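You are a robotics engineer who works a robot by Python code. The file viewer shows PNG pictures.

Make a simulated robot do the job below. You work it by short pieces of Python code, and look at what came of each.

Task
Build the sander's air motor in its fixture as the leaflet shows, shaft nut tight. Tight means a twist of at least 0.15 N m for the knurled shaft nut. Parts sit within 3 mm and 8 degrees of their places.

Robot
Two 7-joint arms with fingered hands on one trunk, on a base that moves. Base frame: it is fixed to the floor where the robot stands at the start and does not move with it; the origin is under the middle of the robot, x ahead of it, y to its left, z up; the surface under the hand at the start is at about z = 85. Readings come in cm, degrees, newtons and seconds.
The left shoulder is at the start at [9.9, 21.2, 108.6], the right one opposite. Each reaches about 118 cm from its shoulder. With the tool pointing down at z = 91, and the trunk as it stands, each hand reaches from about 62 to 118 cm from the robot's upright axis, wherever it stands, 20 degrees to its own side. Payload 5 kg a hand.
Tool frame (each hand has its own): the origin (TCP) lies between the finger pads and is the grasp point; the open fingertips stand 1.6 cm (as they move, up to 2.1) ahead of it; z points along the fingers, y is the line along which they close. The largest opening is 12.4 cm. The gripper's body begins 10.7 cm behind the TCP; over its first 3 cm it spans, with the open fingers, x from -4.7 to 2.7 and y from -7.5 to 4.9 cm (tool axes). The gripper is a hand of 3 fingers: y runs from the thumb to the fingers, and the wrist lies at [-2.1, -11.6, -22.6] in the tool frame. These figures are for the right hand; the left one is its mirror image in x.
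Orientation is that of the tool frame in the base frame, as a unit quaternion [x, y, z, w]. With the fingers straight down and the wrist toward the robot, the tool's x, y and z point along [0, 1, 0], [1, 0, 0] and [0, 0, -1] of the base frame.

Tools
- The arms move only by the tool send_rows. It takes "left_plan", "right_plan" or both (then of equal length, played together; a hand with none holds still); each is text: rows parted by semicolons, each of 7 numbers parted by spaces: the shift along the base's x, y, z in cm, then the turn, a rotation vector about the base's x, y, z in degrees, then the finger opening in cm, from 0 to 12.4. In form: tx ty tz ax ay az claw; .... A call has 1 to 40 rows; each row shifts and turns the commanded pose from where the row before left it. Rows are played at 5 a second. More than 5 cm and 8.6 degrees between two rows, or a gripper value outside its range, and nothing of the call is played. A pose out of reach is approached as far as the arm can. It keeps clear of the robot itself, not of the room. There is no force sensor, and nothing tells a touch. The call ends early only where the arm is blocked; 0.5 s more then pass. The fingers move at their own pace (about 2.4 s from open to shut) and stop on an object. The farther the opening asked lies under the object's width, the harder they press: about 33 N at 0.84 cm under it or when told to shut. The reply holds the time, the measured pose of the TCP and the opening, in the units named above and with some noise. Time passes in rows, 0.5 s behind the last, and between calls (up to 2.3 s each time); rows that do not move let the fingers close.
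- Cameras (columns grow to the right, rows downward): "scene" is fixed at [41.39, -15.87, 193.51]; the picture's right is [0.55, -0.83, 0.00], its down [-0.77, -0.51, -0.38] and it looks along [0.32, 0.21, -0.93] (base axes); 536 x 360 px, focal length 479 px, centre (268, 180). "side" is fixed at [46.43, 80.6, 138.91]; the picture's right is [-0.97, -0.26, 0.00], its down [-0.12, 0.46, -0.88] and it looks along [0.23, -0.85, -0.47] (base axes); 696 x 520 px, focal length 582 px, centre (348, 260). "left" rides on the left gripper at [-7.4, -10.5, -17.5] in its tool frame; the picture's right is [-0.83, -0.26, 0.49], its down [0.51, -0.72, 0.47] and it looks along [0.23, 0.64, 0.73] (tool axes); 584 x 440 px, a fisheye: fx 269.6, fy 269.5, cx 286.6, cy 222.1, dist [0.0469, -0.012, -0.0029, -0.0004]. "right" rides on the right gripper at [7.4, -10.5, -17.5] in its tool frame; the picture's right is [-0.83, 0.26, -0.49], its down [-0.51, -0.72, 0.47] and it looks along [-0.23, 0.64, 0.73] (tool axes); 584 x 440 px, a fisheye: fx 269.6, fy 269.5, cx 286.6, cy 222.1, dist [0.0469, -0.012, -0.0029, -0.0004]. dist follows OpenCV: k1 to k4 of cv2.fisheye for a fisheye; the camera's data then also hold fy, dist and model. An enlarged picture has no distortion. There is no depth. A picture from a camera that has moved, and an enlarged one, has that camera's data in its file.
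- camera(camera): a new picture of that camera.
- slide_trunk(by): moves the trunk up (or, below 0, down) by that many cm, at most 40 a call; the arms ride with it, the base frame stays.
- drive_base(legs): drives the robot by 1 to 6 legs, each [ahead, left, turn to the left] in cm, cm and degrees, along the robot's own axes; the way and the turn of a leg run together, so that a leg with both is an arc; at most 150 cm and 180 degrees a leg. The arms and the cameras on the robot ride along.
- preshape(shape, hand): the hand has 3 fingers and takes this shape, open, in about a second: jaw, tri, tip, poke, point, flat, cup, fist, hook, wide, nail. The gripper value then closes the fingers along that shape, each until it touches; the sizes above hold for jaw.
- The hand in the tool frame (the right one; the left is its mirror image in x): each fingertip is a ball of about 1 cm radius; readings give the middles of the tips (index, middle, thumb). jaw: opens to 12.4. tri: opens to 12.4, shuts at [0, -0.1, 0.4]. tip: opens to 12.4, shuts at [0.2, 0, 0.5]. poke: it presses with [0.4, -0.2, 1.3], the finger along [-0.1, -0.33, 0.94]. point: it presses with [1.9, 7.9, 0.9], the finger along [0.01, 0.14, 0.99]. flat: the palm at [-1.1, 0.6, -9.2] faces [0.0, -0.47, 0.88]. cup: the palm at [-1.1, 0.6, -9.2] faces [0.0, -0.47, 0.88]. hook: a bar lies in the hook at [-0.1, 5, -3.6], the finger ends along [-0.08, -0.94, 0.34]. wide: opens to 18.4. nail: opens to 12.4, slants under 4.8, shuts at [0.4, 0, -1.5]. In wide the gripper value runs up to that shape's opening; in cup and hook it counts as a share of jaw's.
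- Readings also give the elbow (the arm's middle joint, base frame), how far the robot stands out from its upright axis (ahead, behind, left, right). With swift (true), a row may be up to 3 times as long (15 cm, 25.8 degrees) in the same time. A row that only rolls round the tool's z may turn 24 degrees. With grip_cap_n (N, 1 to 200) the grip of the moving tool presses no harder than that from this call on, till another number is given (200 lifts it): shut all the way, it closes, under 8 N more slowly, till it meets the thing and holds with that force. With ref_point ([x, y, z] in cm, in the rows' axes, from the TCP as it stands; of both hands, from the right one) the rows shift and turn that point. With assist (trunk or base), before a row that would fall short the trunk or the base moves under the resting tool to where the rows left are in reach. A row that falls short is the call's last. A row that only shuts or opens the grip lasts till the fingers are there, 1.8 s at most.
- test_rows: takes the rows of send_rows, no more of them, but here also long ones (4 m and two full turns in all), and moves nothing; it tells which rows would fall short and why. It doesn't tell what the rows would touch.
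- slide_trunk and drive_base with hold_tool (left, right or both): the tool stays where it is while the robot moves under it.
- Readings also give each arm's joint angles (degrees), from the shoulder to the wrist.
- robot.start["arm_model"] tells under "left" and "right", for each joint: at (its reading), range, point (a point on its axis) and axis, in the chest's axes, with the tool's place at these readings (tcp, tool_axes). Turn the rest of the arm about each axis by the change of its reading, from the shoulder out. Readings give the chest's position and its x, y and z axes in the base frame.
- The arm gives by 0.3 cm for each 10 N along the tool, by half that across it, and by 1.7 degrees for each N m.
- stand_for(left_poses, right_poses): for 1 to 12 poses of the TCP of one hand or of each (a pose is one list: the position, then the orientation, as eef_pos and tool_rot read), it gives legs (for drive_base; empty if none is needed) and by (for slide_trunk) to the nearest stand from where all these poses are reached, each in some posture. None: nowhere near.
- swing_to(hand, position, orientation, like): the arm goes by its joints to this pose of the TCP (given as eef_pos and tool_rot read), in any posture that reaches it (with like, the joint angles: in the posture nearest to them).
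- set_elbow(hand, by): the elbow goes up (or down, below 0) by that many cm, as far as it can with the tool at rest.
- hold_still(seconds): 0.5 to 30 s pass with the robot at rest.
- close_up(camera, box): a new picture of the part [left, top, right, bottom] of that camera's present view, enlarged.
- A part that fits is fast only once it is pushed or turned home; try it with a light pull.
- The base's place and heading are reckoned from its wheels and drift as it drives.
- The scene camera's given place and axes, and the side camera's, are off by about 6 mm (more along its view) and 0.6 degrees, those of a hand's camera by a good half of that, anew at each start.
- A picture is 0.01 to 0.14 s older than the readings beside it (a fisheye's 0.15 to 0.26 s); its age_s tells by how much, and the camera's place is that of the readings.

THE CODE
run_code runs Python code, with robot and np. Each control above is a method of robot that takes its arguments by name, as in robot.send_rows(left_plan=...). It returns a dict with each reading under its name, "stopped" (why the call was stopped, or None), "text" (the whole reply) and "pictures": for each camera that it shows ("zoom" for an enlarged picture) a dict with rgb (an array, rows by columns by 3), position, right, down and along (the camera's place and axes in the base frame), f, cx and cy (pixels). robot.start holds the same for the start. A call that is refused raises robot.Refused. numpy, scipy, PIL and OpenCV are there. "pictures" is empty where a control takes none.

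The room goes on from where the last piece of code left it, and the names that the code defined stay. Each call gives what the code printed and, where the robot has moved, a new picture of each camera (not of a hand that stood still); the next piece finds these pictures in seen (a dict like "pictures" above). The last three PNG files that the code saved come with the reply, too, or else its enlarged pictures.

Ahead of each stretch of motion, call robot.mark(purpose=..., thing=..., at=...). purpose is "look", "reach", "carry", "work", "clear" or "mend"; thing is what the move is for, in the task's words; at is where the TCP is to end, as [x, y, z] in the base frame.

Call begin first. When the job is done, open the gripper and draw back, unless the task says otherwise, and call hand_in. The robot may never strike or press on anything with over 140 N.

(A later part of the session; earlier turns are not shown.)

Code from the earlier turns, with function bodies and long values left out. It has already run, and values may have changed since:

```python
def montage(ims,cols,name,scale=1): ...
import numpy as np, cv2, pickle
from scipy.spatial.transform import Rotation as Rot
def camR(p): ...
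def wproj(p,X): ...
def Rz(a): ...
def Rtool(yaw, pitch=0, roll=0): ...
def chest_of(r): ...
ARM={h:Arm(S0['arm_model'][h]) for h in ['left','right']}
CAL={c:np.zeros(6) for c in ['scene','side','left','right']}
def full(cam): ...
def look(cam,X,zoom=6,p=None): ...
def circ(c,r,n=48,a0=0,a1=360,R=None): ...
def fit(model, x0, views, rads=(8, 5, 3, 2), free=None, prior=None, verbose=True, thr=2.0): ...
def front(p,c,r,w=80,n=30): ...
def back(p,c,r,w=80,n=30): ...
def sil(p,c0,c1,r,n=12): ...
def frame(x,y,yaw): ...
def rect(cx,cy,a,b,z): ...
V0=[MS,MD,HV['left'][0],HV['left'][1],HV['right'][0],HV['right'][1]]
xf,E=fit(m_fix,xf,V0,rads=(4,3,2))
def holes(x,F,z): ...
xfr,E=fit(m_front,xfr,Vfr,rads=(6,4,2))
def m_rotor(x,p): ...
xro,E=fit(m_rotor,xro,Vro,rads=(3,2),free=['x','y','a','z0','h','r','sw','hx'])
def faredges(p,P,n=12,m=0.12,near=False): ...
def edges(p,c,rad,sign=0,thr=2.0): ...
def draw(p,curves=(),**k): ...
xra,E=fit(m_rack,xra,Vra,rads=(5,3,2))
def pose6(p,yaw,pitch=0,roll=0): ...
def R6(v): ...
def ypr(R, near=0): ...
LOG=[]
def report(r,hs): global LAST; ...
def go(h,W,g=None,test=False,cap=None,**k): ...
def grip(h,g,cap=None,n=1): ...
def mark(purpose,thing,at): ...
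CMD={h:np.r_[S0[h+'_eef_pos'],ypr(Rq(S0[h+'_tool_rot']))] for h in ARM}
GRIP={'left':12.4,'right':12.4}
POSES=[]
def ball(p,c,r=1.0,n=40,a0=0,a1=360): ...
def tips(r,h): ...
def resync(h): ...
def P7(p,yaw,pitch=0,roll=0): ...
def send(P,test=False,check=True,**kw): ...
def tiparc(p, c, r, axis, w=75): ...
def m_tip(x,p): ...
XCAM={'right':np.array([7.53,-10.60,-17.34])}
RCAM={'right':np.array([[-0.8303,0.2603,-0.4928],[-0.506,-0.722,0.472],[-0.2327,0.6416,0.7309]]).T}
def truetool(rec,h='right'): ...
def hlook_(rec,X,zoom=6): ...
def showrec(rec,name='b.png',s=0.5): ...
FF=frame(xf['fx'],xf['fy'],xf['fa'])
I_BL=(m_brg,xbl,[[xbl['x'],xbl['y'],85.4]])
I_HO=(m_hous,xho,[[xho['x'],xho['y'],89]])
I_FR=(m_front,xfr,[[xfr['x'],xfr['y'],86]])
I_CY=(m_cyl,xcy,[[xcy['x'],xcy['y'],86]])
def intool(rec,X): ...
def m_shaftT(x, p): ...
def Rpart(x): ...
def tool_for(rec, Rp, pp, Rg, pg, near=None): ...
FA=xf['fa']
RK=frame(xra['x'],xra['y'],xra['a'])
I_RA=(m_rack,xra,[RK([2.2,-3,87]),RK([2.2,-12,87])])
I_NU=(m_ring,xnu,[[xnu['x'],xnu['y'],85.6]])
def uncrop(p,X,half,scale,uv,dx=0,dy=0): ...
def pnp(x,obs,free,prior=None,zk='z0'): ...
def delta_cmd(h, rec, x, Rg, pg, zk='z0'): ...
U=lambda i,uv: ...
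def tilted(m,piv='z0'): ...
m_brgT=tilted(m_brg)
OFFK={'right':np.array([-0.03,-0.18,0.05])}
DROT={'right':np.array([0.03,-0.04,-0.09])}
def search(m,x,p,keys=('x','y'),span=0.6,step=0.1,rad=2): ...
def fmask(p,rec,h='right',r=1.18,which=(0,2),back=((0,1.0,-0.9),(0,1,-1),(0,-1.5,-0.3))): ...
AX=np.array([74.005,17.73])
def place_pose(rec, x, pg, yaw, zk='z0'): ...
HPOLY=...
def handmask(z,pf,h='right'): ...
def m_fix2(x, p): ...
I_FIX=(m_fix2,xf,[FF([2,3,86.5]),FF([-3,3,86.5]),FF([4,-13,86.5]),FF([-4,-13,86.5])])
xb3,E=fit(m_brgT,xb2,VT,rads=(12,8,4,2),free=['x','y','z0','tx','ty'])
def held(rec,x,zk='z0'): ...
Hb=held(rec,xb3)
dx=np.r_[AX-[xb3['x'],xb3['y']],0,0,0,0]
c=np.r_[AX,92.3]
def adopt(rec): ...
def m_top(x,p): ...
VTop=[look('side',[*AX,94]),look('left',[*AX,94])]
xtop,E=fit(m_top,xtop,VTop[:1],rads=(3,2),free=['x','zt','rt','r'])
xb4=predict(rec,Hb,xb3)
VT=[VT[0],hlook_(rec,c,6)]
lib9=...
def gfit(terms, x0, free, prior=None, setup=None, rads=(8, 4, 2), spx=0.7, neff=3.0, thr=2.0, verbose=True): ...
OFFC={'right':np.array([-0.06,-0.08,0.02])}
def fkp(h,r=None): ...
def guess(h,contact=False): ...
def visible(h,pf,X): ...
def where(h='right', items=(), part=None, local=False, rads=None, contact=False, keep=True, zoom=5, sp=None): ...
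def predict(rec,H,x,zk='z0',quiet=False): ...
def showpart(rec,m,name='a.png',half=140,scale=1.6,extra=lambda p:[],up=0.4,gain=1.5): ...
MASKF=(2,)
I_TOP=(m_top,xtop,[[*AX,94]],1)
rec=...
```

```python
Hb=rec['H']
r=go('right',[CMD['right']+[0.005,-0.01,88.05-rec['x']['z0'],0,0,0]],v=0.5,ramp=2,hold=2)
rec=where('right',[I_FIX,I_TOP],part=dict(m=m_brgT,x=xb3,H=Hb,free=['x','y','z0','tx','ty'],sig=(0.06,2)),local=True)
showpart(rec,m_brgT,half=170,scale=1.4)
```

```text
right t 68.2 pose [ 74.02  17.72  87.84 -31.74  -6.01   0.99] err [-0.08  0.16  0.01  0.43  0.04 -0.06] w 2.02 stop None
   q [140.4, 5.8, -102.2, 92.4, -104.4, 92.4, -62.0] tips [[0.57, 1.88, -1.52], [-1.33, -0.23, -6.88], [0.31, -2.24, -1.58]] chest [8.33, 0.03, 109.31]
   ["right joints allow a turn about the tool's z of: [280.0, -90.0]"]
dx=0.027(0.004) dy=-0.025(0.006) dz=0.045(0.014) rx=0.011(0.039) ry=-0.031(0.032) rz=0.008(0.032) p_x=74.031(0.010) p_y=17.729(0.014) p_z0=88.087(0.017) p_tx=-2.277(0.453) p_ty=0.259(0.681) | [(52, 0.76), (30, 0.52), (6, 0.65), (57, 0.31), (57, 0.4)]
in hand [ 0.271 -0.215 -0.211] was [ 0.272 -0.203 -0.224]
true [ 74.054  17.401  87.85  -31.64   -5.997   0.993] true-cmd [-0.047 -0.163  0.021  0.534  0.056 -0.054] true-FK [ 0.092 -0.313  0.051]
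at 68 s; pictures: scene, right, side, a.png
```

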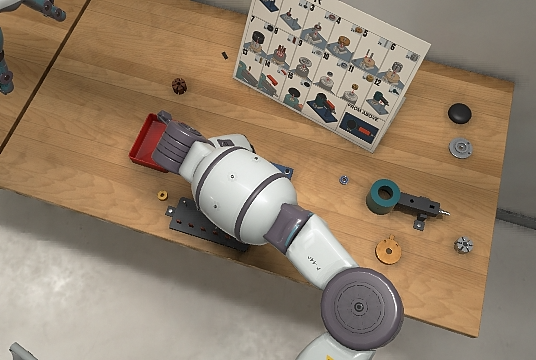

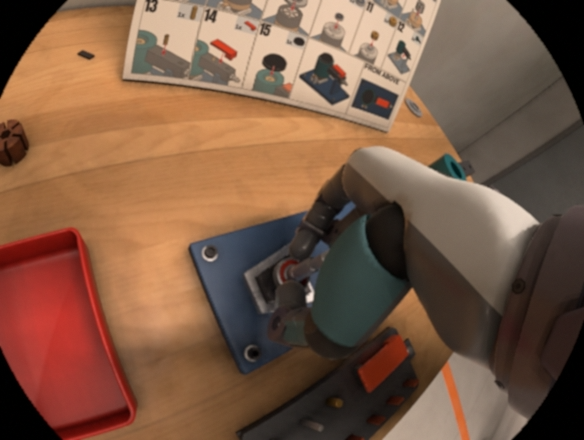

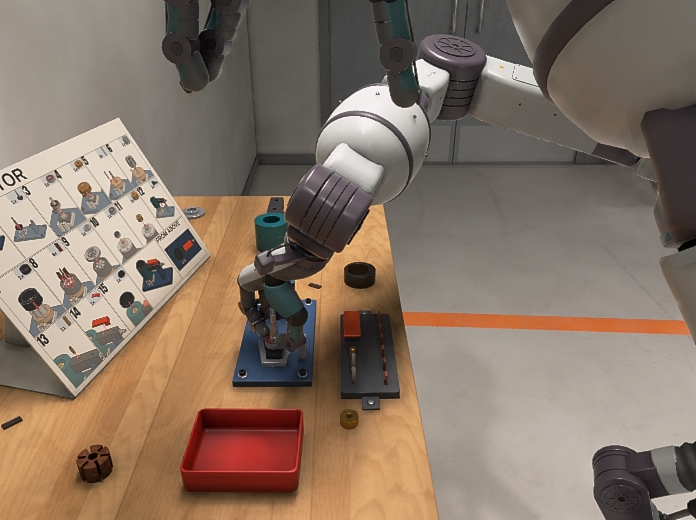

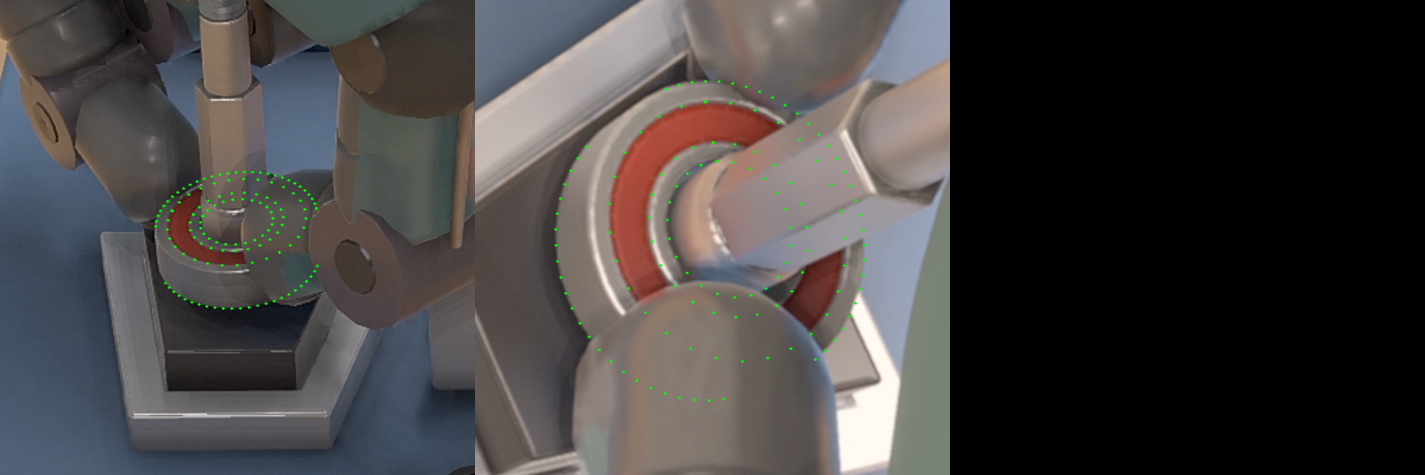

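```python
FP=np.array([xfr['x'],xfr['y']]); yp=60-(FA-xfr['a']); print(yp)
up=CMD['right']+[0,0,8.5,0,0,0]
W=[up,pose6([*FP,99],yp+15),pose6([*FP,92.5],yp)]
go('right',W+[pose6([*FP,86.5],yp),pose6([*FP,97],yp),pose6([*AX,99],60),pose6([*AX,89.4],60)],test=True,v=6,w=12)
mark('clear','red bearing',up)
r=grip('right',3.6,n=1)
```

```text
-121.57896311310793
31 rows: ok
right t 69.6 pose [ 74.03  17.72  87.8  -31.74  -6.01   0.99] err [-0.07  0.16 -0.03  0.43  0.04 -0.06] w 3.57 stop None
   q [140.3, 5.8, -102.2, 92.4, -104.4, 92.4, -62.0] tips [[0.41, 2.77, -1.4], [-1.34, -0.37, -5.82], [0.29, -2.94, -1.61]] chest [8.34, 0.03, 109.3]
   ["right joints allow a turn about the tool's z of: [280.0, -90.0]"]
at 70 s; pictures: scene, right, side
```

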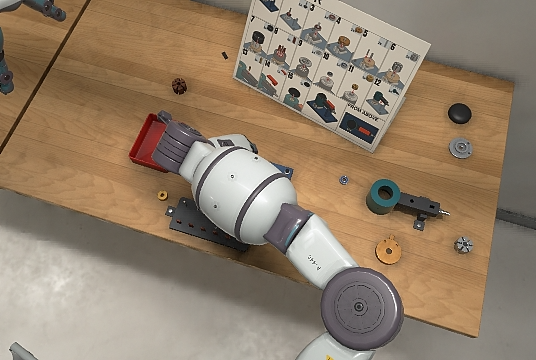

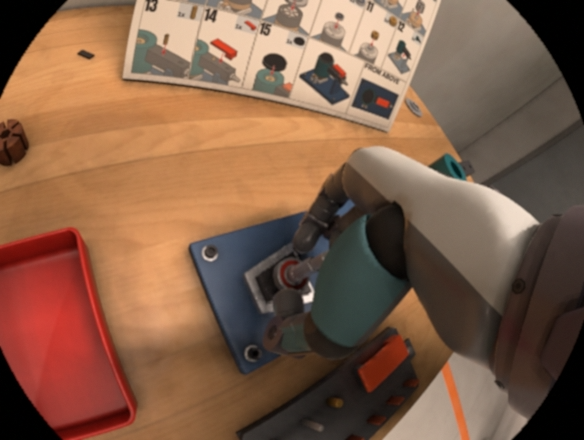

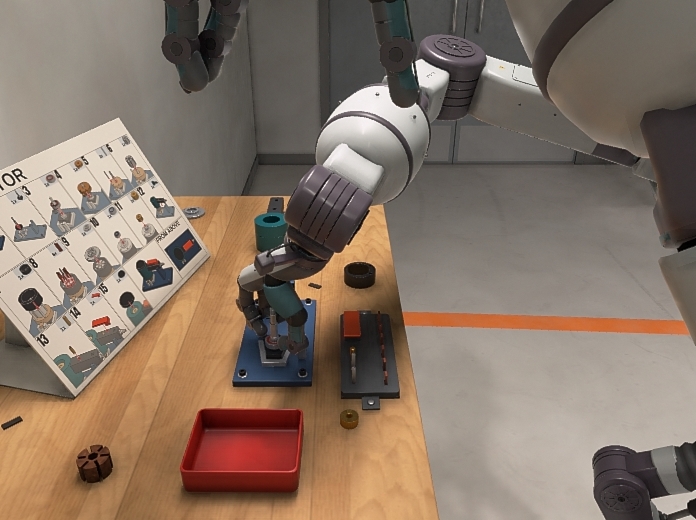

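```python
mark('reach','brass end plate',[*FP,86.55])
r=go('right',W,rc=[2,5])
r=robot.preshape(shape='tri',hand='right'); report(r,['right']); GRIP['right']=12.4
MASKF=(0,1,2)
I_RO=(m_rotor,xro,[[xro['x'],xro['y'],86.5]])
OFFC['right']=np.array([-0.03,-0.15,0]); DROT['right']=np.array([-0.05,0,-0.1]); OFFK['right']=np.array([-0.05,-0.25,0.05])
rec=where('right',[I_FR,I_HO,I_RO,I_CY,I_BL]); showrec(rec)
VT=[look('side',[*AX,88.5]),look('scene',[*AX,88.5])]
xb6,E=fit(m_brgT,dict(xb3,x=AX[0],y=AX[1],z0=88.0,tx=0,ty=0),VT,rads=(4,2),free=['x','y','z0','tx','ty'])
montage([draw(p,m_brgT(xb6,p),X=[*AX,88.5],half=110,scale=1.6,gain=1.3) for p in VT],2,'a.png')
```

```text
right t 73.6 pose [  78.11  -24.11   92.45 -121.32    0.14   -0.08] err [-0.02  0.08 -0.05  0.25  0.14 -0.08] w 3.54 stop None
   q [152.0, 29.0, -121.5, 84.3, -73.6, 111.4, -13.4] tips [[0.41, 2.77, -1.4], [-1.3, -0.51, -5.68], [0.29, -2.94, -1.61]] chest [8.44, -0.02, 109.1]
   ["right joints allow a turn about the tool's z of: [180.0, -150.0]"]
right t 74.5 pose [  78.07  -24.08   92.5  -121.21    0.14   -0.08] err [-0.06  0.11  0.    0.37  0.14 -0.08] w 11.19 stop None
   q [152.0, 29.0, -121.4, 84.3, -73.6, 111.4, -13.4] tips [[1.2, 6.81, 0.49], [-1.31, 6.28, 0.55], [0.11, -7.13, 0.24]] chest [8.4, 0.01, 109.11]
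dx=-0.105(0.003) dy=-0.008(0.004) dz=-0.056(0.003) rx=0.027(0.031) ry=0.098(0.037) rz=-0.023(0.008) | [(105, 0.7), (39, 0.37), (164, 0.41), (145, 0.61)]
true [  77.962  -24.306   92.473 -121.19     0.058   -0.07 ] true-cmd [-0.165 -0.121 -0.027  0.389  0.058 -0.07 ] true-FK [-0.109 -0.314 -0.051]
x=74.006(0.004) y=17.765(0.005) z0=88.062(0.004) tx=0.134(0.241) ty=-0.151(0.263) | n 224 med 0.17
at 79 s; pictures: scene, right, side, b.png, a.png
```

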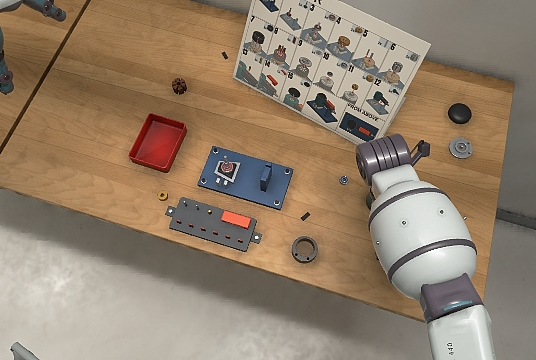

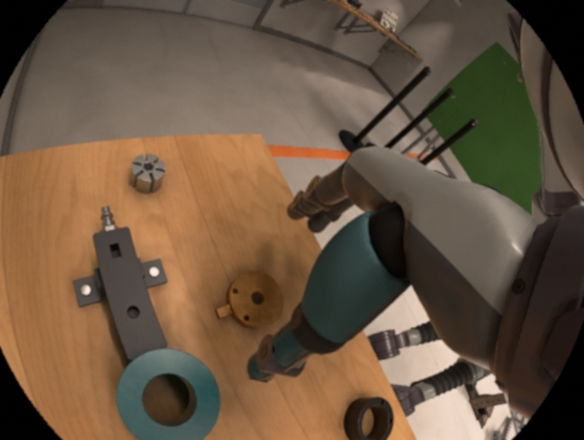

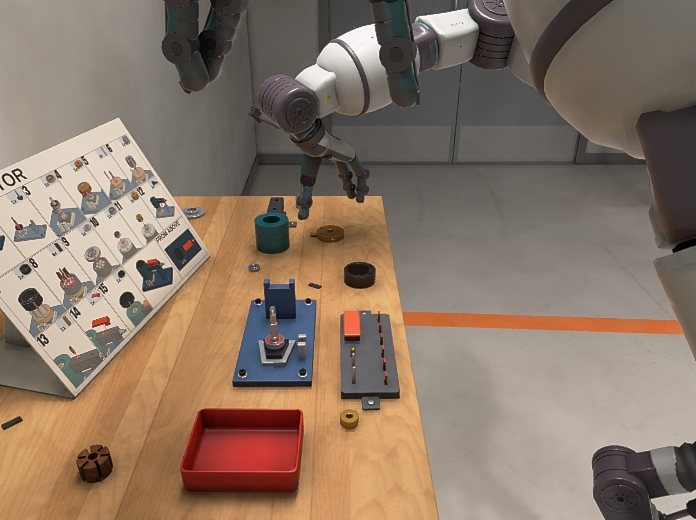

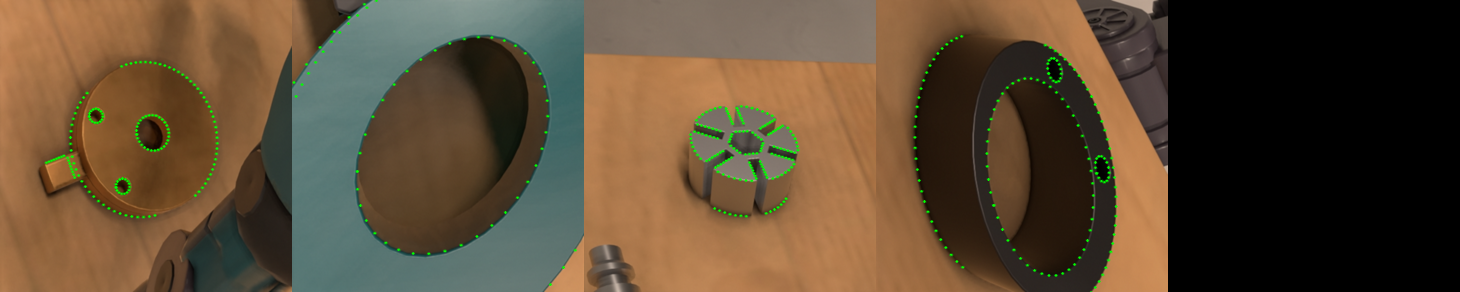

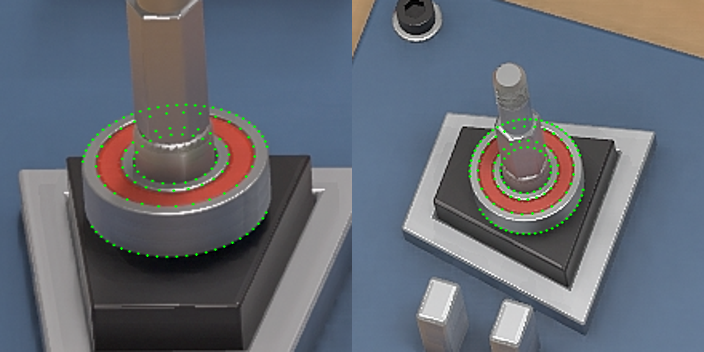

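```python
def cmd_for(rec,vt,ang=True):
    d=rec['v']-CMD[rec['cam']]
    if not ang: d[3:]=0
    return np.array(vt)-d
tg=cmd_for(rec,pose6(np.r_[FP,86.6]-Rtool(yp)@[0,0.07,0],yp,-0.5))
r=go('right',[tg],g=6.8,v=1.2,ramp=2,hold=2)
rec=where('right',[I_FR,I_RO,I_CY],local=True,sp=0.08); print(intool(rec,[*FP,86.25]))
```

```text
right t 84.0 pose [  78.4   -23.8    86.57 -121.8    -0.22   -0.06] err [ 0.07  0.2  -0.06  0.17  0.34 -0.13] w 6.75 stop None
   q [147.0, 28.7, -122.0, 84.1, -75.9, 107.5, -11.4] tips [[1.18, 4.32, 0.45], [-1.28, 4.28, 0.53], [0.0, -4.46, 0.37]] chest [8.39, -0.05, 109.6]
   ["right joints allow a turn about the tool's z of: [190.0, -160.0]"]
dx=0.013(0.003) dy=0.033(0.005) dz=0.039(0.003) rx=0.041(0.026) ry=0.027(0.031) rz=0.038(0.013) | [(37, 1.07), (162, 0.4), (139, 0.47)]
true [  78.276  -24.132   86.633 -121.779   -0.164   -0.096] true-cmd [-0.053 -0.127  0.006  0.189  0.395 -0.166] true-FK [-0.244 -0.222 -0.004]
[-0.098  0.125  0.383]
at 84 s; pictures: scene, right, side, 402_zoom.png, 403_zoom.png, 404_zoom.png
```

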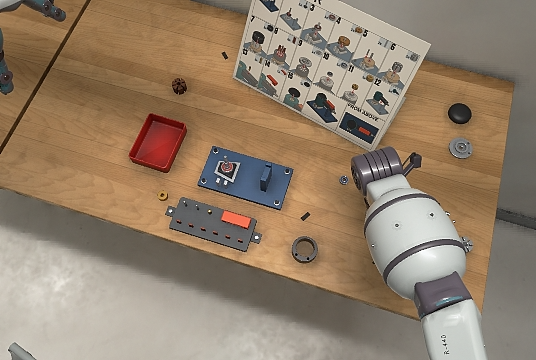

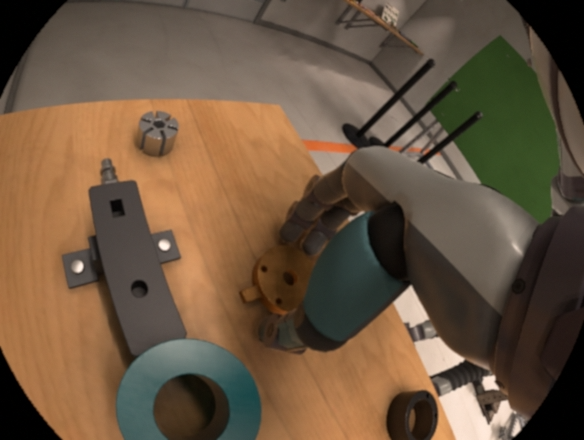

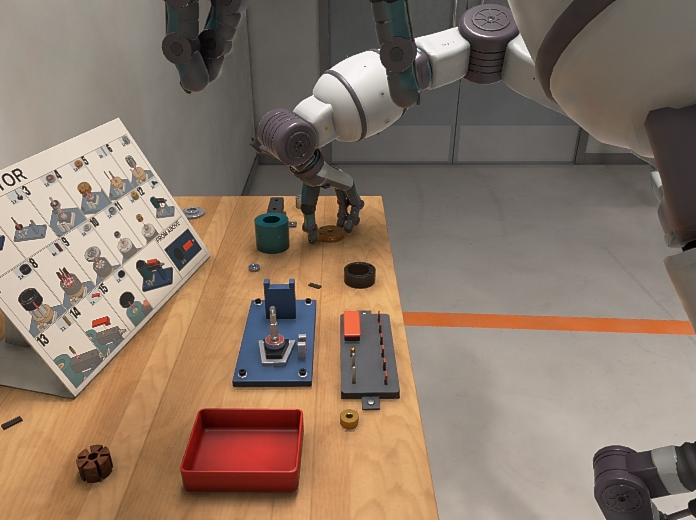

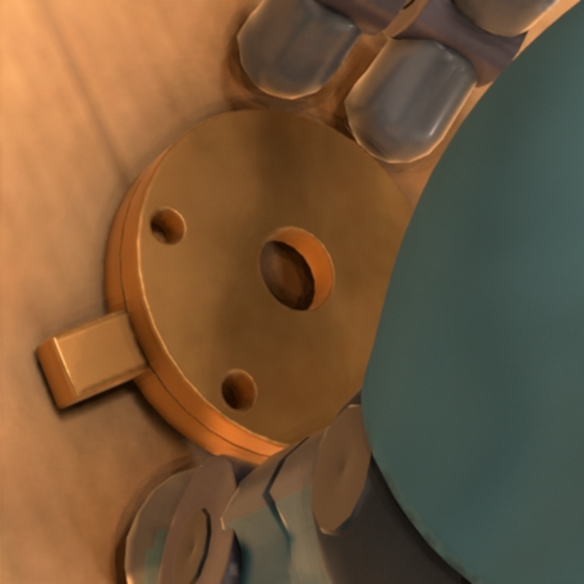

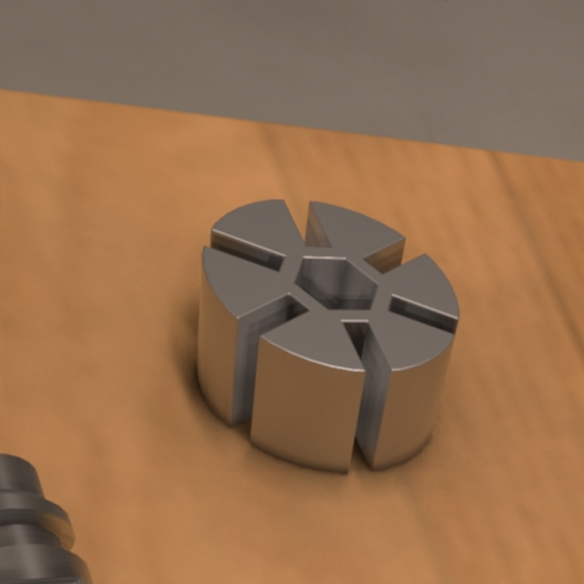

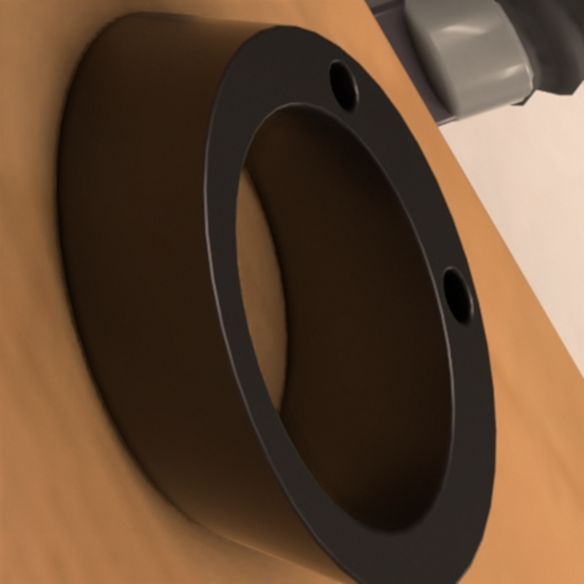

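```python
def m_front2(x,p):
    F=frame(x['x'],x['y'],x['a']); z0=x['z0']; zt=z0+x['h']
    e=faredges(p,F(rect(-(x['tl']+2.9)/2,0,(x['tl']-2.9)/2,x['tw'],z0+x['th'])),8); b=faredges(p,F(rect(-(x['tl']+2.9)/2,0,(x['tl']-2.9)/2,x['tw'],z0)),8,near=True)
    return [back(p,F([0,0,zt]),x['r'],85,40),front(p,F([0,0,z0]),x['r'],70,30),circ(F([0,0,zt]),x['ri'],30)]+holes(x,F,zt)+[e[0],e[2],e[3],b[0],b[2],b[3]]
m_frontT=tilted(m_front2)
Hf=held(rec,xfr)
r=grip('right',0,cap=10,n=2)
mark('carry','brass end plate',[*AX,89.6])
r=go('right',[CMD['right']+[0,0,2.2,0,0,0]],v=0.8,ramp=2,hold=2)
rec=where('right',[I_RO,I_CY,I_HO],part=dict(m=m_frontT,x=dict(xfr,tx=0,ty=0),H=Hf,free=['x','y','z0','tx','ty','a'],sig=(0.2,3),rads=(12,8,4,2)),local=True,sp=0.07)
showpart(rec,m_frontT,half=250,scale=1.0)
```

```text
right t 85.1 pose [  78.43  -23.82   86.57 -121.69   -0.36    0.02] err [ 0.1   0.18 -0.06  0.28  0.2  -0.05] w 5.36 stop None
   q [147.0, 28.7, -122.0, 84.1, -75.9, 107.5, -11.4] tips [[1.2, 3.57, 0.46], [-1.15, 3.74, 0.51], [-0.02, -3.69, 0.43]] chest [8.4, -0.05, 109.6]
   ["right joints allow a turn about the tool's z of: [190.0, -160.0]"]
right t 86.6 pose [  78.5   -23.78   88.74 -121.69   -0.28    0.16] err [ 0.17  0.22 -0.09  0.28  0.28  0.09] w 5.08 stop None
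   q [148.2, 28.9, -121.3, 84.0, -75.4, 109.0, -11.9] tips [[1.2, 3.51, 0.49], [-1.22, 3.58, 0.48], [-0.01, -3.62, 0.26]] chest [8.44, -0.07, 109.59]
   ["right joints allow a turn about the tool's z of: [190.0, -160.0]"]
dx=0.037(0.002) dy=0.071(0.003) dz=-0.018(0.002) rx=-0.061(0.021) ry=-0.037(0.026) rz=0.006(0.008) p_x=78.274(0.007) p_y=-24.025(0.008) p_z0=87.080(0.008) p_tx=0.459(0.207) p_ty=-1.349(0.189) p_a=-165.596(0.119) | [(163, 0.37), (147, 0.54), (36, 0.61), (87, 0.31), (92, 0.57)]
in hand [-0.075 -0.002  1.662] was [-0.096  0.128  1.644]
true [  78.33   -24.074   88.743 -121.75    -0.344    0.039] true-cmd [ 0.001 -0.069 -0.084  0.218  0.214 -0.031] true-FK [-0.232 -0.131  0.087]
at 87 s; pictures: scene, right, side, a.png
```

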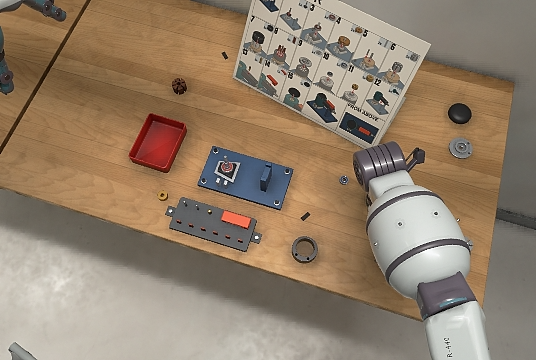

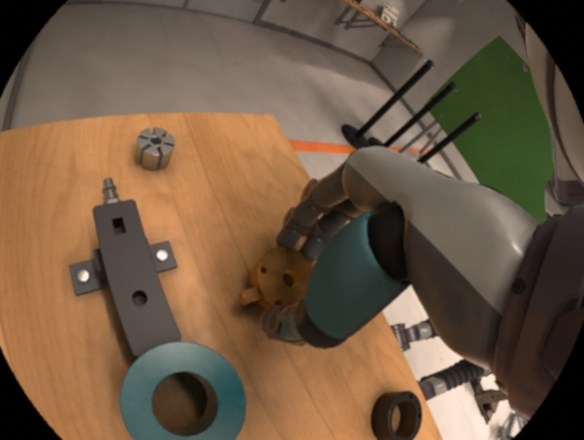

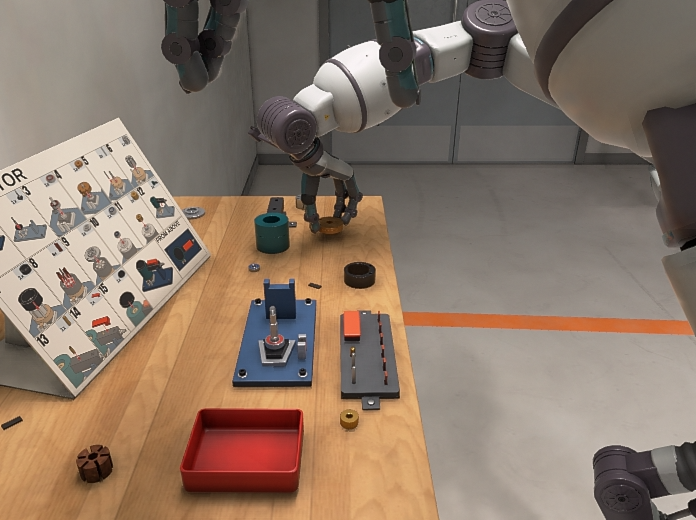

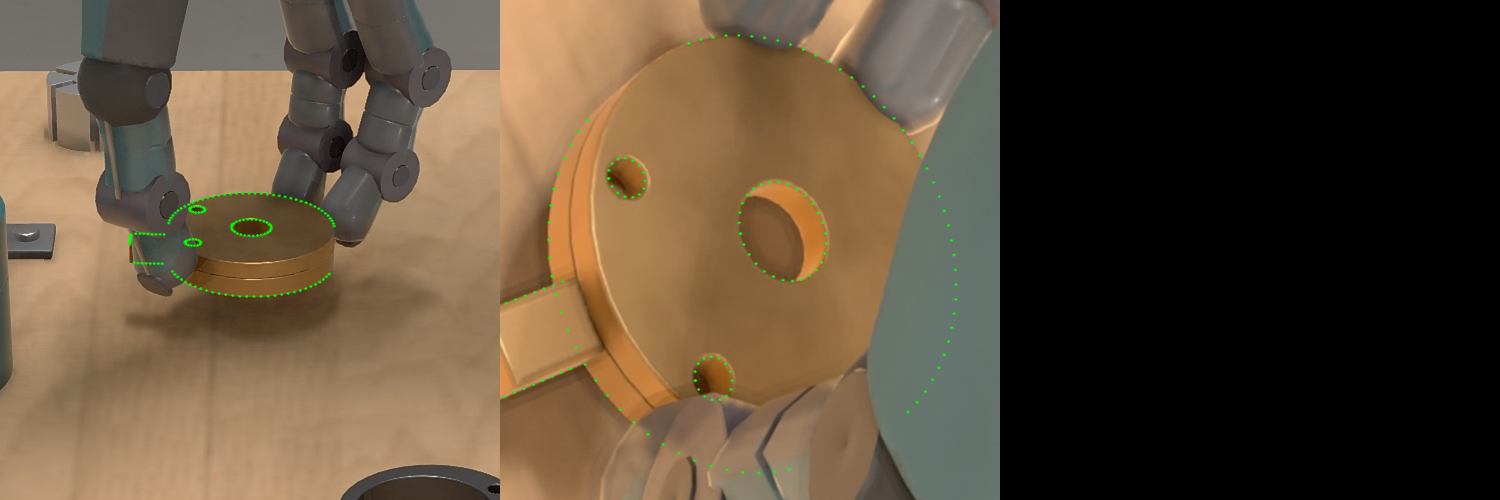

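```python
Hf=rec['H']; xF=rec['x']
def goal(rec,pg,yawpart,near):
    x=rec['x']; return tool_for(rec,Rpart(x),np.array([x['x'],x['y'],x['z0']]),Rz(yawpart),pg,near)
OFFC['right']=np.array([-0.06,0.0,0.02]); OFFK['right']=np.array([-0.04,-0.13,0.02]); DROT['right']=np.array([0.1,-0.08,-0.09])
tg=goal(rec,[*AX,94.4],FA,60)-np.r_[OFFC['right'],0.3,0.15,-0.1]; print(tg)
W=[pose6([78,-22,98.5],CMD['right'][3]+12,*CMD['right'][4:]),tg+[0,-1,3.2,-5,0,0],tg+[0,0,2,0,0,0],tg]
r=go('right',W,rc=[5,4,1],hold=2)
I_FIX=(m_fix2,xf,[FF([-3,3,86.5]),FF([2,3,86.5]),FF([4,-13,86.5]),FF([-4,-13,86.5])])
rec=where('right',[I_FIX,I_RA,I_NU],part=dict(m=m_frontT,x=xF,H=Hf,free=['x','y','z0','tx','ty','a'],sig=(0.05,1)))
showpart(rec,m_frontT,half=250,scale=1.0)
```

```text
[73.969 17.763 96.041 59.633  0.606 -0.766]
right t 92.9 pose [73.89 17.88 95.97 59.99  0.79 -0.74] err [-0.08  0.12 -0.07  0.35  0.18  0.03] w 5.04 stop None
   q [138.8, 21.3, -93.3, 96.8, -90.7, 53.8, -160.9] tips [[1.18, 3.44, 0.47], [-1.22, 3.58, 0.48], [0.17, -3.76, 0.42]] chest [8.34, 0.01, 109.35]
   ["right joints allow a turn about the tool's z of: [350.0, 0.0]"]
dx=0.049(0.005) dy=-0.073(0.006) dz=-0.050(0.005) rx=0.042(0.032) ry=-0.083(0.029) rz=0.077(0.009) p_x=74.042(0.006) p_y=17.608(0.007) p_z0=94.248(0.007) p_tx=0.855(0.189) p_ty=-1.069(0.155) p_a=15.603(0.112) | [(98, 0.38), (85, 0.23), (53, 0.19), (113, 0.33), (37, 0.11), (77, 0.71), (84, 0.86), (89, 0.8)]
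in hand [-0.088 -0.018  1.757] was [-0.075 -0.002  1.662]
true [73.941 17.655 96.004 59.998  0.906 -0.74 ] true-cmd [-0.027 -0.108 -0.037  0.365  0.3    0.027] true-FK [ 0.033 -0.151 -0.02 ]
at 93 s; pictures: scene, right, side, a.png
```

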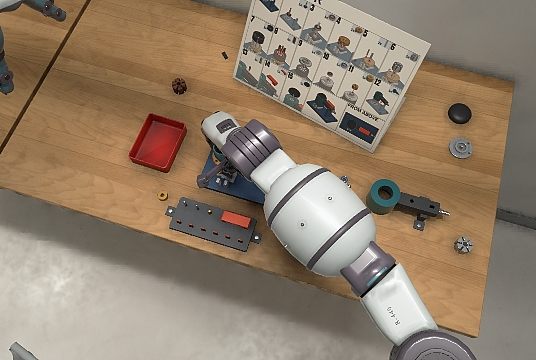

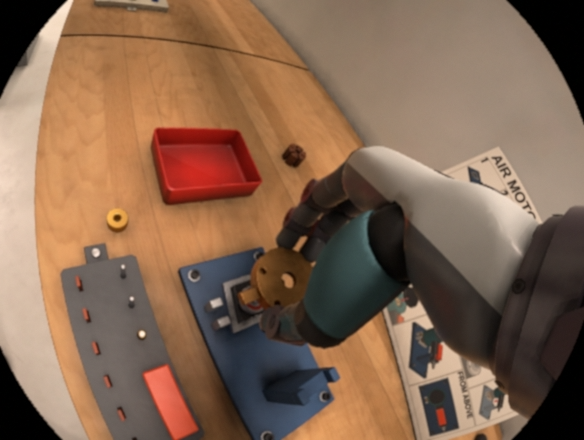

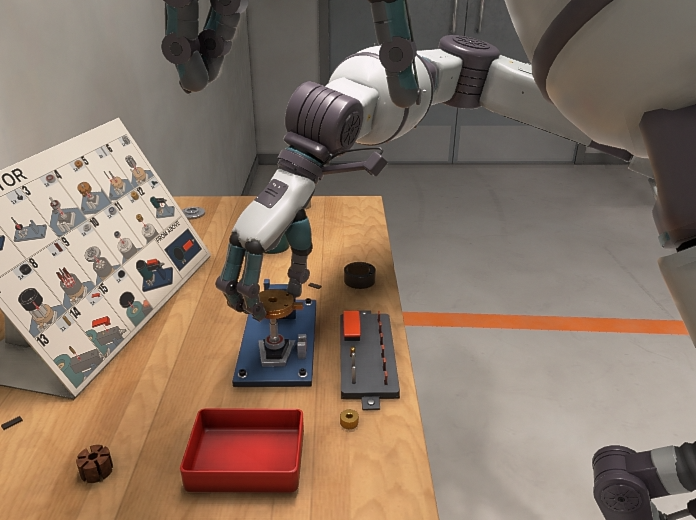

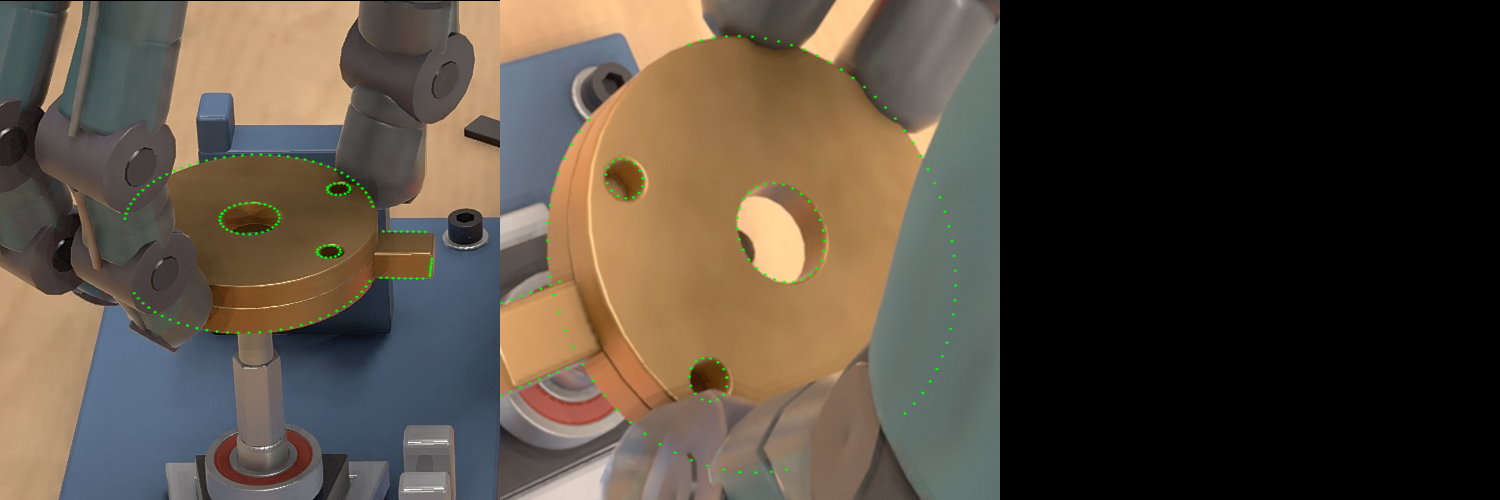

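```python
def refit(rec,m,free=('x','y','z0','tx','ty','a'),rads=(4,2)):
    x=gfit([(p,m) for p in rec['pv']],rec['x'],list(free),rads=rads); rec['x']=x; rec['H']=held(rec,x); return x
def corr(rec,pg,yawpart=None,tilt=True):
    # command for bringing the held part to pg (level, with that yaw)
    x=rec['x']; a=x.get('a',0) if yawpart is None else yawpart
    Rg=Rz(a) if tilt else Rpart(dict(x,a=a))
    return CMD[rec['cam']]+tool_for(rec,Rpart(x),np.array([x['x'],x['y'],x['z0']]),Rg,pg)-rec['v']
xF=refit(rec,m_frontT); Hf=rec['H']
AX2=np.array([74.005,17.75])
t1=corr(rec,[*AX2,93.9],FA); t2=corr(rec,[*AX2,89.15],FA); print(t1-CMD['right'])
r=go('right',[t1,t2],v=0.7,w=1,rc=0.3,ramp=2,hold=2)
rec=where('right',[I_FIX,I_RA,I_TOP],part=dict(m=m_frontT,x=xF,H=Hf,free=['x','y','z0','tx','ty','a'],sig=(0.1,2)),local=True,sp=0.07)
def m_posts(x,p):
    F=frame(AX[0],AX[1],FA); out=[]
    for s in (1,-1):
        out+=faredges(p,F(rect(x['px'],s*x['py']+x['oy'],x['pa'],x['pb'],x['pz'])),6,0.25)
    return out
xpo=dict(px=-3.9,py=0.98,oy=0,pa=0.58,pb=0.38,pz=88.8)
xpo=gfit([(p,m_posts) for p in V0],xpo,list(xpo),rads=(4,2))
showpart(rec,m_frontT,half=250,scale=1.0,extra=lambda p:m_posts(xpo,p))
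```

```text
x=74.041(0.005) y=17.610(0.006) z0=94.241(0.006) tx=1.028(0.186) ty=-0.960(0.146) a=15.624(0.111) | [(85, 0.75), (86, 0.66)]
[-0.007  0.171 -0.341  0.459 -1.37   0.317]
right t 95.6 pose [74.   18.04 90.67 60.45 -0.55 -0.62] err [ 0.04  0.11 -0.28  0.36  0.22 -0.17] w 5.06 stop None
   q [135.8, 20.5, -95.6, 96.5, -93.2, 51.9, -160.9] tips [[1.18, 3.44, 0.47], [-1.22, 3.58, 0.48], [0.17, -3.76, 0.42]] chest [8.47, -0.07, 109.32]
   ["right joints allow a turn about the tool's z of: [360.0, 0.0]"]
dx=0.005(0.002) dy=0.046(0.004) dz=-0.025(0.005) rx=-0.009(0.028) ry=0.005(0.022) rz=-0.170(0.009) p_x=74.105(0.005) p_y=17.790(0.006) p_z0=89.035(0.007) p_tx=-0.277(0.190) p_ty=-0.418(0.157) p_a=16.538(0.102) | [(77, 0.19), (47, 0.07), (35, 0.25), (74, 0.29), (22, 0.3), (3, 0.99), (104, 0.39), (90, 0.46)]
in hand [-0.088 -0.022  1.765] was [-0.086 -0.017  1.763]
true [74.03  17.874 90.798 60.445 -0.47  -0.575] true-cmd [ 0.069 -0.06  -0.151  0.353  0.294 -0.125] true-FK [-0.097 -0.109  0.088]
px=-5.161(469.615) py=0.979(0.194) oy=0.060(0.290) pa=123.664(889.478) pb=0.434(0.123) pz=88.489(0.650) | [(1, 0.0), (4, 0.14), (4, 0.17), (4, 0.09)]
at 96 s; pictures: scene, right, side, a.png
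```

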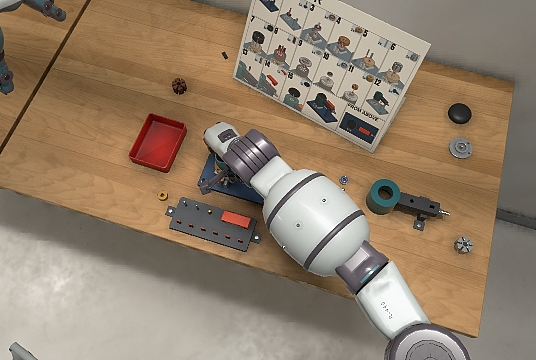

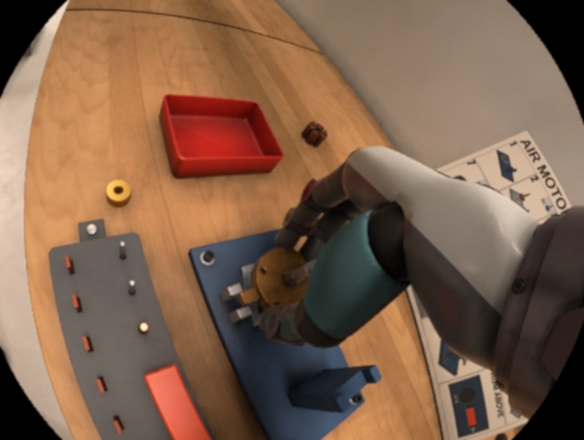

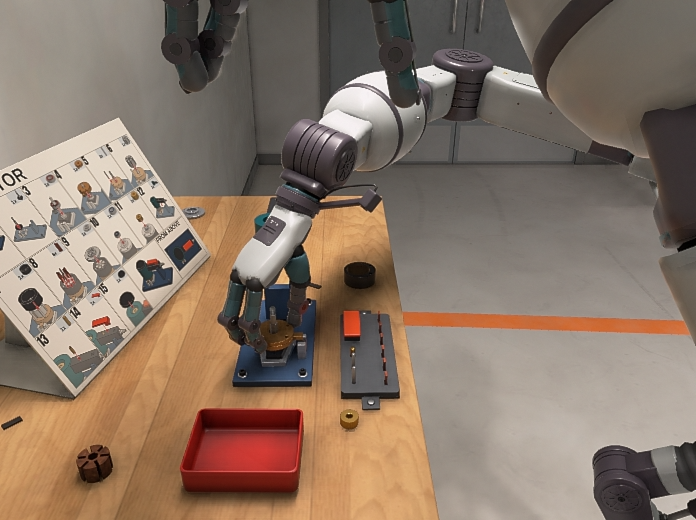

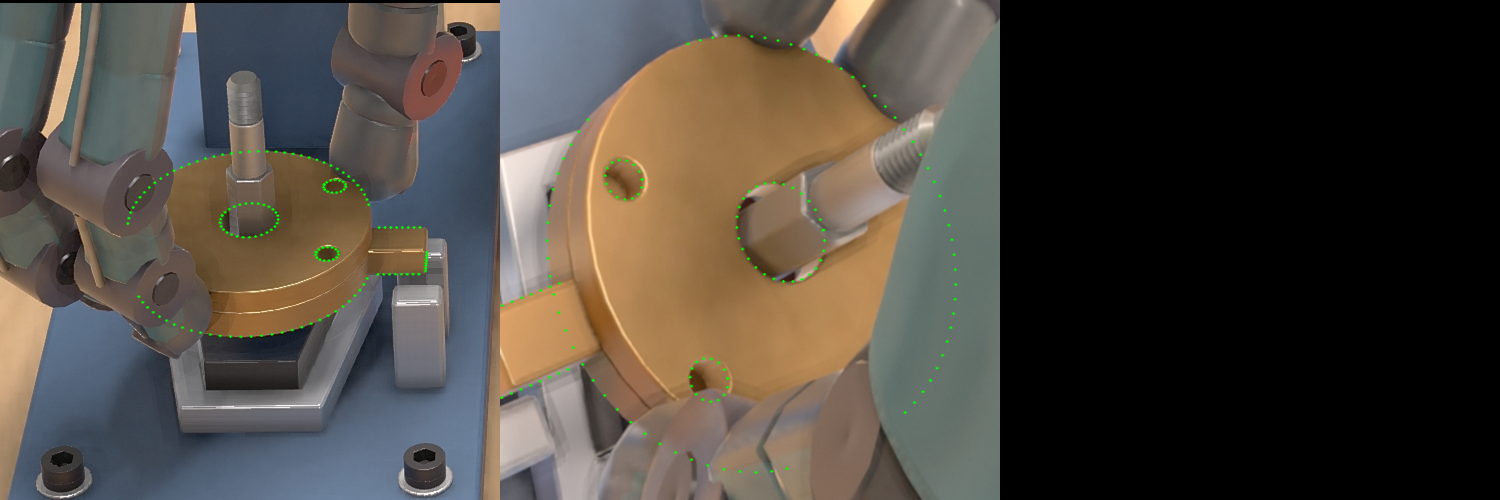

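```python
xF=rec['x']; Hf=rec['H']
t1=corr(rec,[*AX2,89.0],FA); t2=corr(rec,[*AX2,88.15],FA)
Q=np.array([t1,t1]+[t1+(t2-t1)*s for s in (0.2,0.45,0.7,0.9,1,1,1)])
r=send({'right':(Q,np.zeros(len(Q)))})
rec=where('right',[I_FIX,I_RA],part=dict(m=m_frontT,x=xF,H=Hf,free=['x','y','z0','tx','ty','a'],sig=(0.1,2)),local=True,sp=0.07)
showpart(rec,m_frontT,half=250,scale=1.0)
```

```text
right t 97.5 pose [73.96 18.05 89.86 59.98 -0.33 -0.09] err [ 0.08  0.16 -0.21  0.34  0.4  -0.14] w 5.06 stop None
   q [135.1, 20.7, -95.9, 96.8, -94.1, 51.3, -160.0] tips [[1.18, 3.44, 0.47], [-1.22, 3.58, 0.48], [0.01, -3.73, 0.4]] chest [8.46, -0.07, 109.32]
   ["right joints allow a turn about the tool's z of: [360.0, 0.0]"]
dx=0.007(0.002) dy=-0.021(0.004) dz=0.033(0.006) rx=0.076(0.031) ry=0.075(0.026) rz=0.195(0.011) p_x=74.046(0.006) p_y=17.736(0.006) p_z0=88.171(0.008) p_tx=-0.063(0.192) p_ty=-0.175(0.176) p_a=16.309(0.099) | [(72, 0.18), (42, 0.31), (34, 0.56), (71, 0.37), (6, 0.8), (97, 0.36), (76, 0.42)]
in hand [-0.101 -0.006  1.748] was [-0.088 -0.022  1.765]
true [73.962 17.799 89.918 59.902 -0.196 -0.133] true-cmd [ 0.086 -0.087 -0.147  0.261  0.533 -0.184] true-FK [-0.105 -0.121  0.165]
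at 98 s; pictures: scene, right, side, a.png
```

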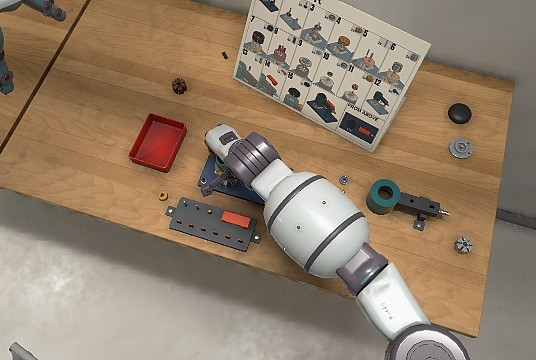

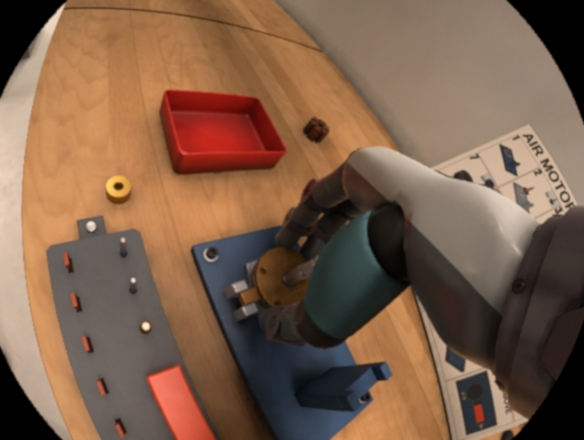

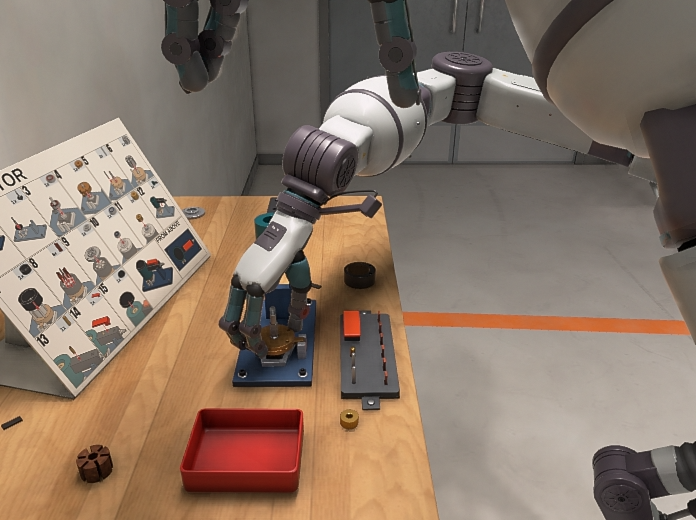

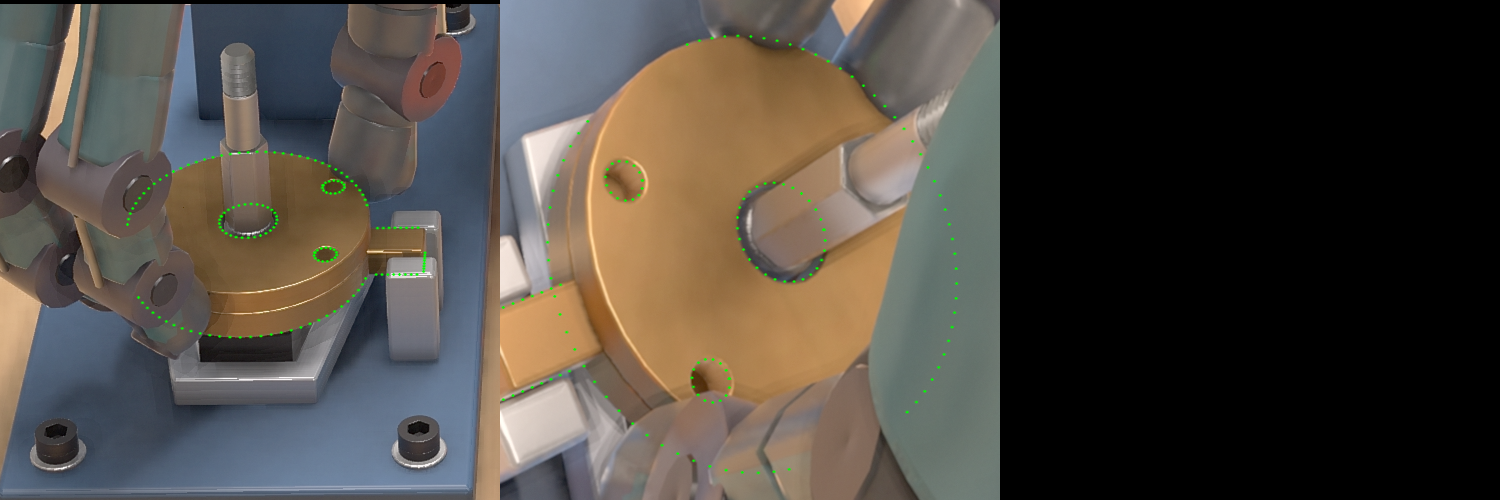

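```python
PIN=[RK([xra['px'],xra['py']-3*k,0])[:2] for k in range(2)]; print(PIN)
ROLL=-18
def pinch_pose(X,yaw,roll=ROLL,pitch=0,pt=(0.15,-0.05,0.45)):
    return pose6(np.array(X)-Rtool(yaw,pitch,roll)@np.array(pt),yaw,pitch,roll)
HOLE=[frame(*AX,FA)([-1.95,s*1.37,0])[:2] for s in (-1,1)]
up=CMD['right']+[0,0,7.0,0,0,0]
W=[up,pinch_pose([*PIN[1],96],25),pinch_pose([*PIN[1],91.5],20)]
go('right',W+[pinch_pose([*PIN[1],88.3],20),pinch_pose([*PIN[1],96],20),pinch_pose([*HOLE[0],97],-39),pinch_pose([*HOLE[0],91.7],-39),pinch_pose([*HOLE[0],97],-39),pinch_pose([*PIN[0],96],30),pinch_pose([*PIN[0],88.3],30),pinch_pose([*PIN[0],96],30),pinch_pose([*HOLE[1],97],45),pinch_pose([*HOLE[1],91.7],45)],test=True,v=8,w=16)
r=go('right',[CMD['right']+[-0.02,0,-0.12,0,0,0]],n=1,ramp=1)
mark('clear','brass end plate',up)
r=grip('right',6.6,n=1)
VT=[look('side',[*AX,88.7])]
xF2=gfit([(p,m_frontT) for p in VT],xF|dict(x=AX[0],y=AX[1],z0=88.1,tx=0,ty=0,a=FA),['x','z0','a'],rads=(6,3,2))
montage([draw(p,m_frontT(xF2,p),X=[*AX,88.7],half=(220,150),scale=1.2,gain=1.3) for p in VT],1,'a.png')
```

```text
[array([61.343, 20.834]), array([62.174, 17.951])]
20 rows: ok
right t 98.0 pose [73.8  17.98 89.89 59.87 -0.33 -0.09] err [-0.06  0.09 -0.06  0.23  0.4  -0.14] w 5.07 stop None
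   q [135.1, 20.7, -95.9, 97.0, -94.3, 51.3, -159.8] tips [[1.18, 3.44, 0.47], [-1.22, 3.58, 0.48], [0.01, -3.73, 0.4]] chest [8.46, -0.07, 109.32]
   ["right joints allow a turn about the tool's z of: [360.0, 0.0]"]
right t 99.4 pose [73.79 17.98 89.89 59.98 -0.44 -0.12] err [-0.07  0.09 -0.06  0.34  0.29 -0.17] w 6.5 stop None
   q [135.1, 20.7, -95.9, 97.0, -94.2, 51.3, -159.8] tips [[1.28, 4.18, 0.49], [-1.23, 4.31, 0.45], [0.0, -4.36, 0.41]] chest [8.45, -0.07, 109.32]
   ["right joints allow a turn about the tool's z of: [360.0, 0.0]"]
x=73.950(0.008) z0=88.150(0.008) a=16.438(0.250) | [(131, 0.29)]
at 99 s; pictures: scene, right, side, a.png
```

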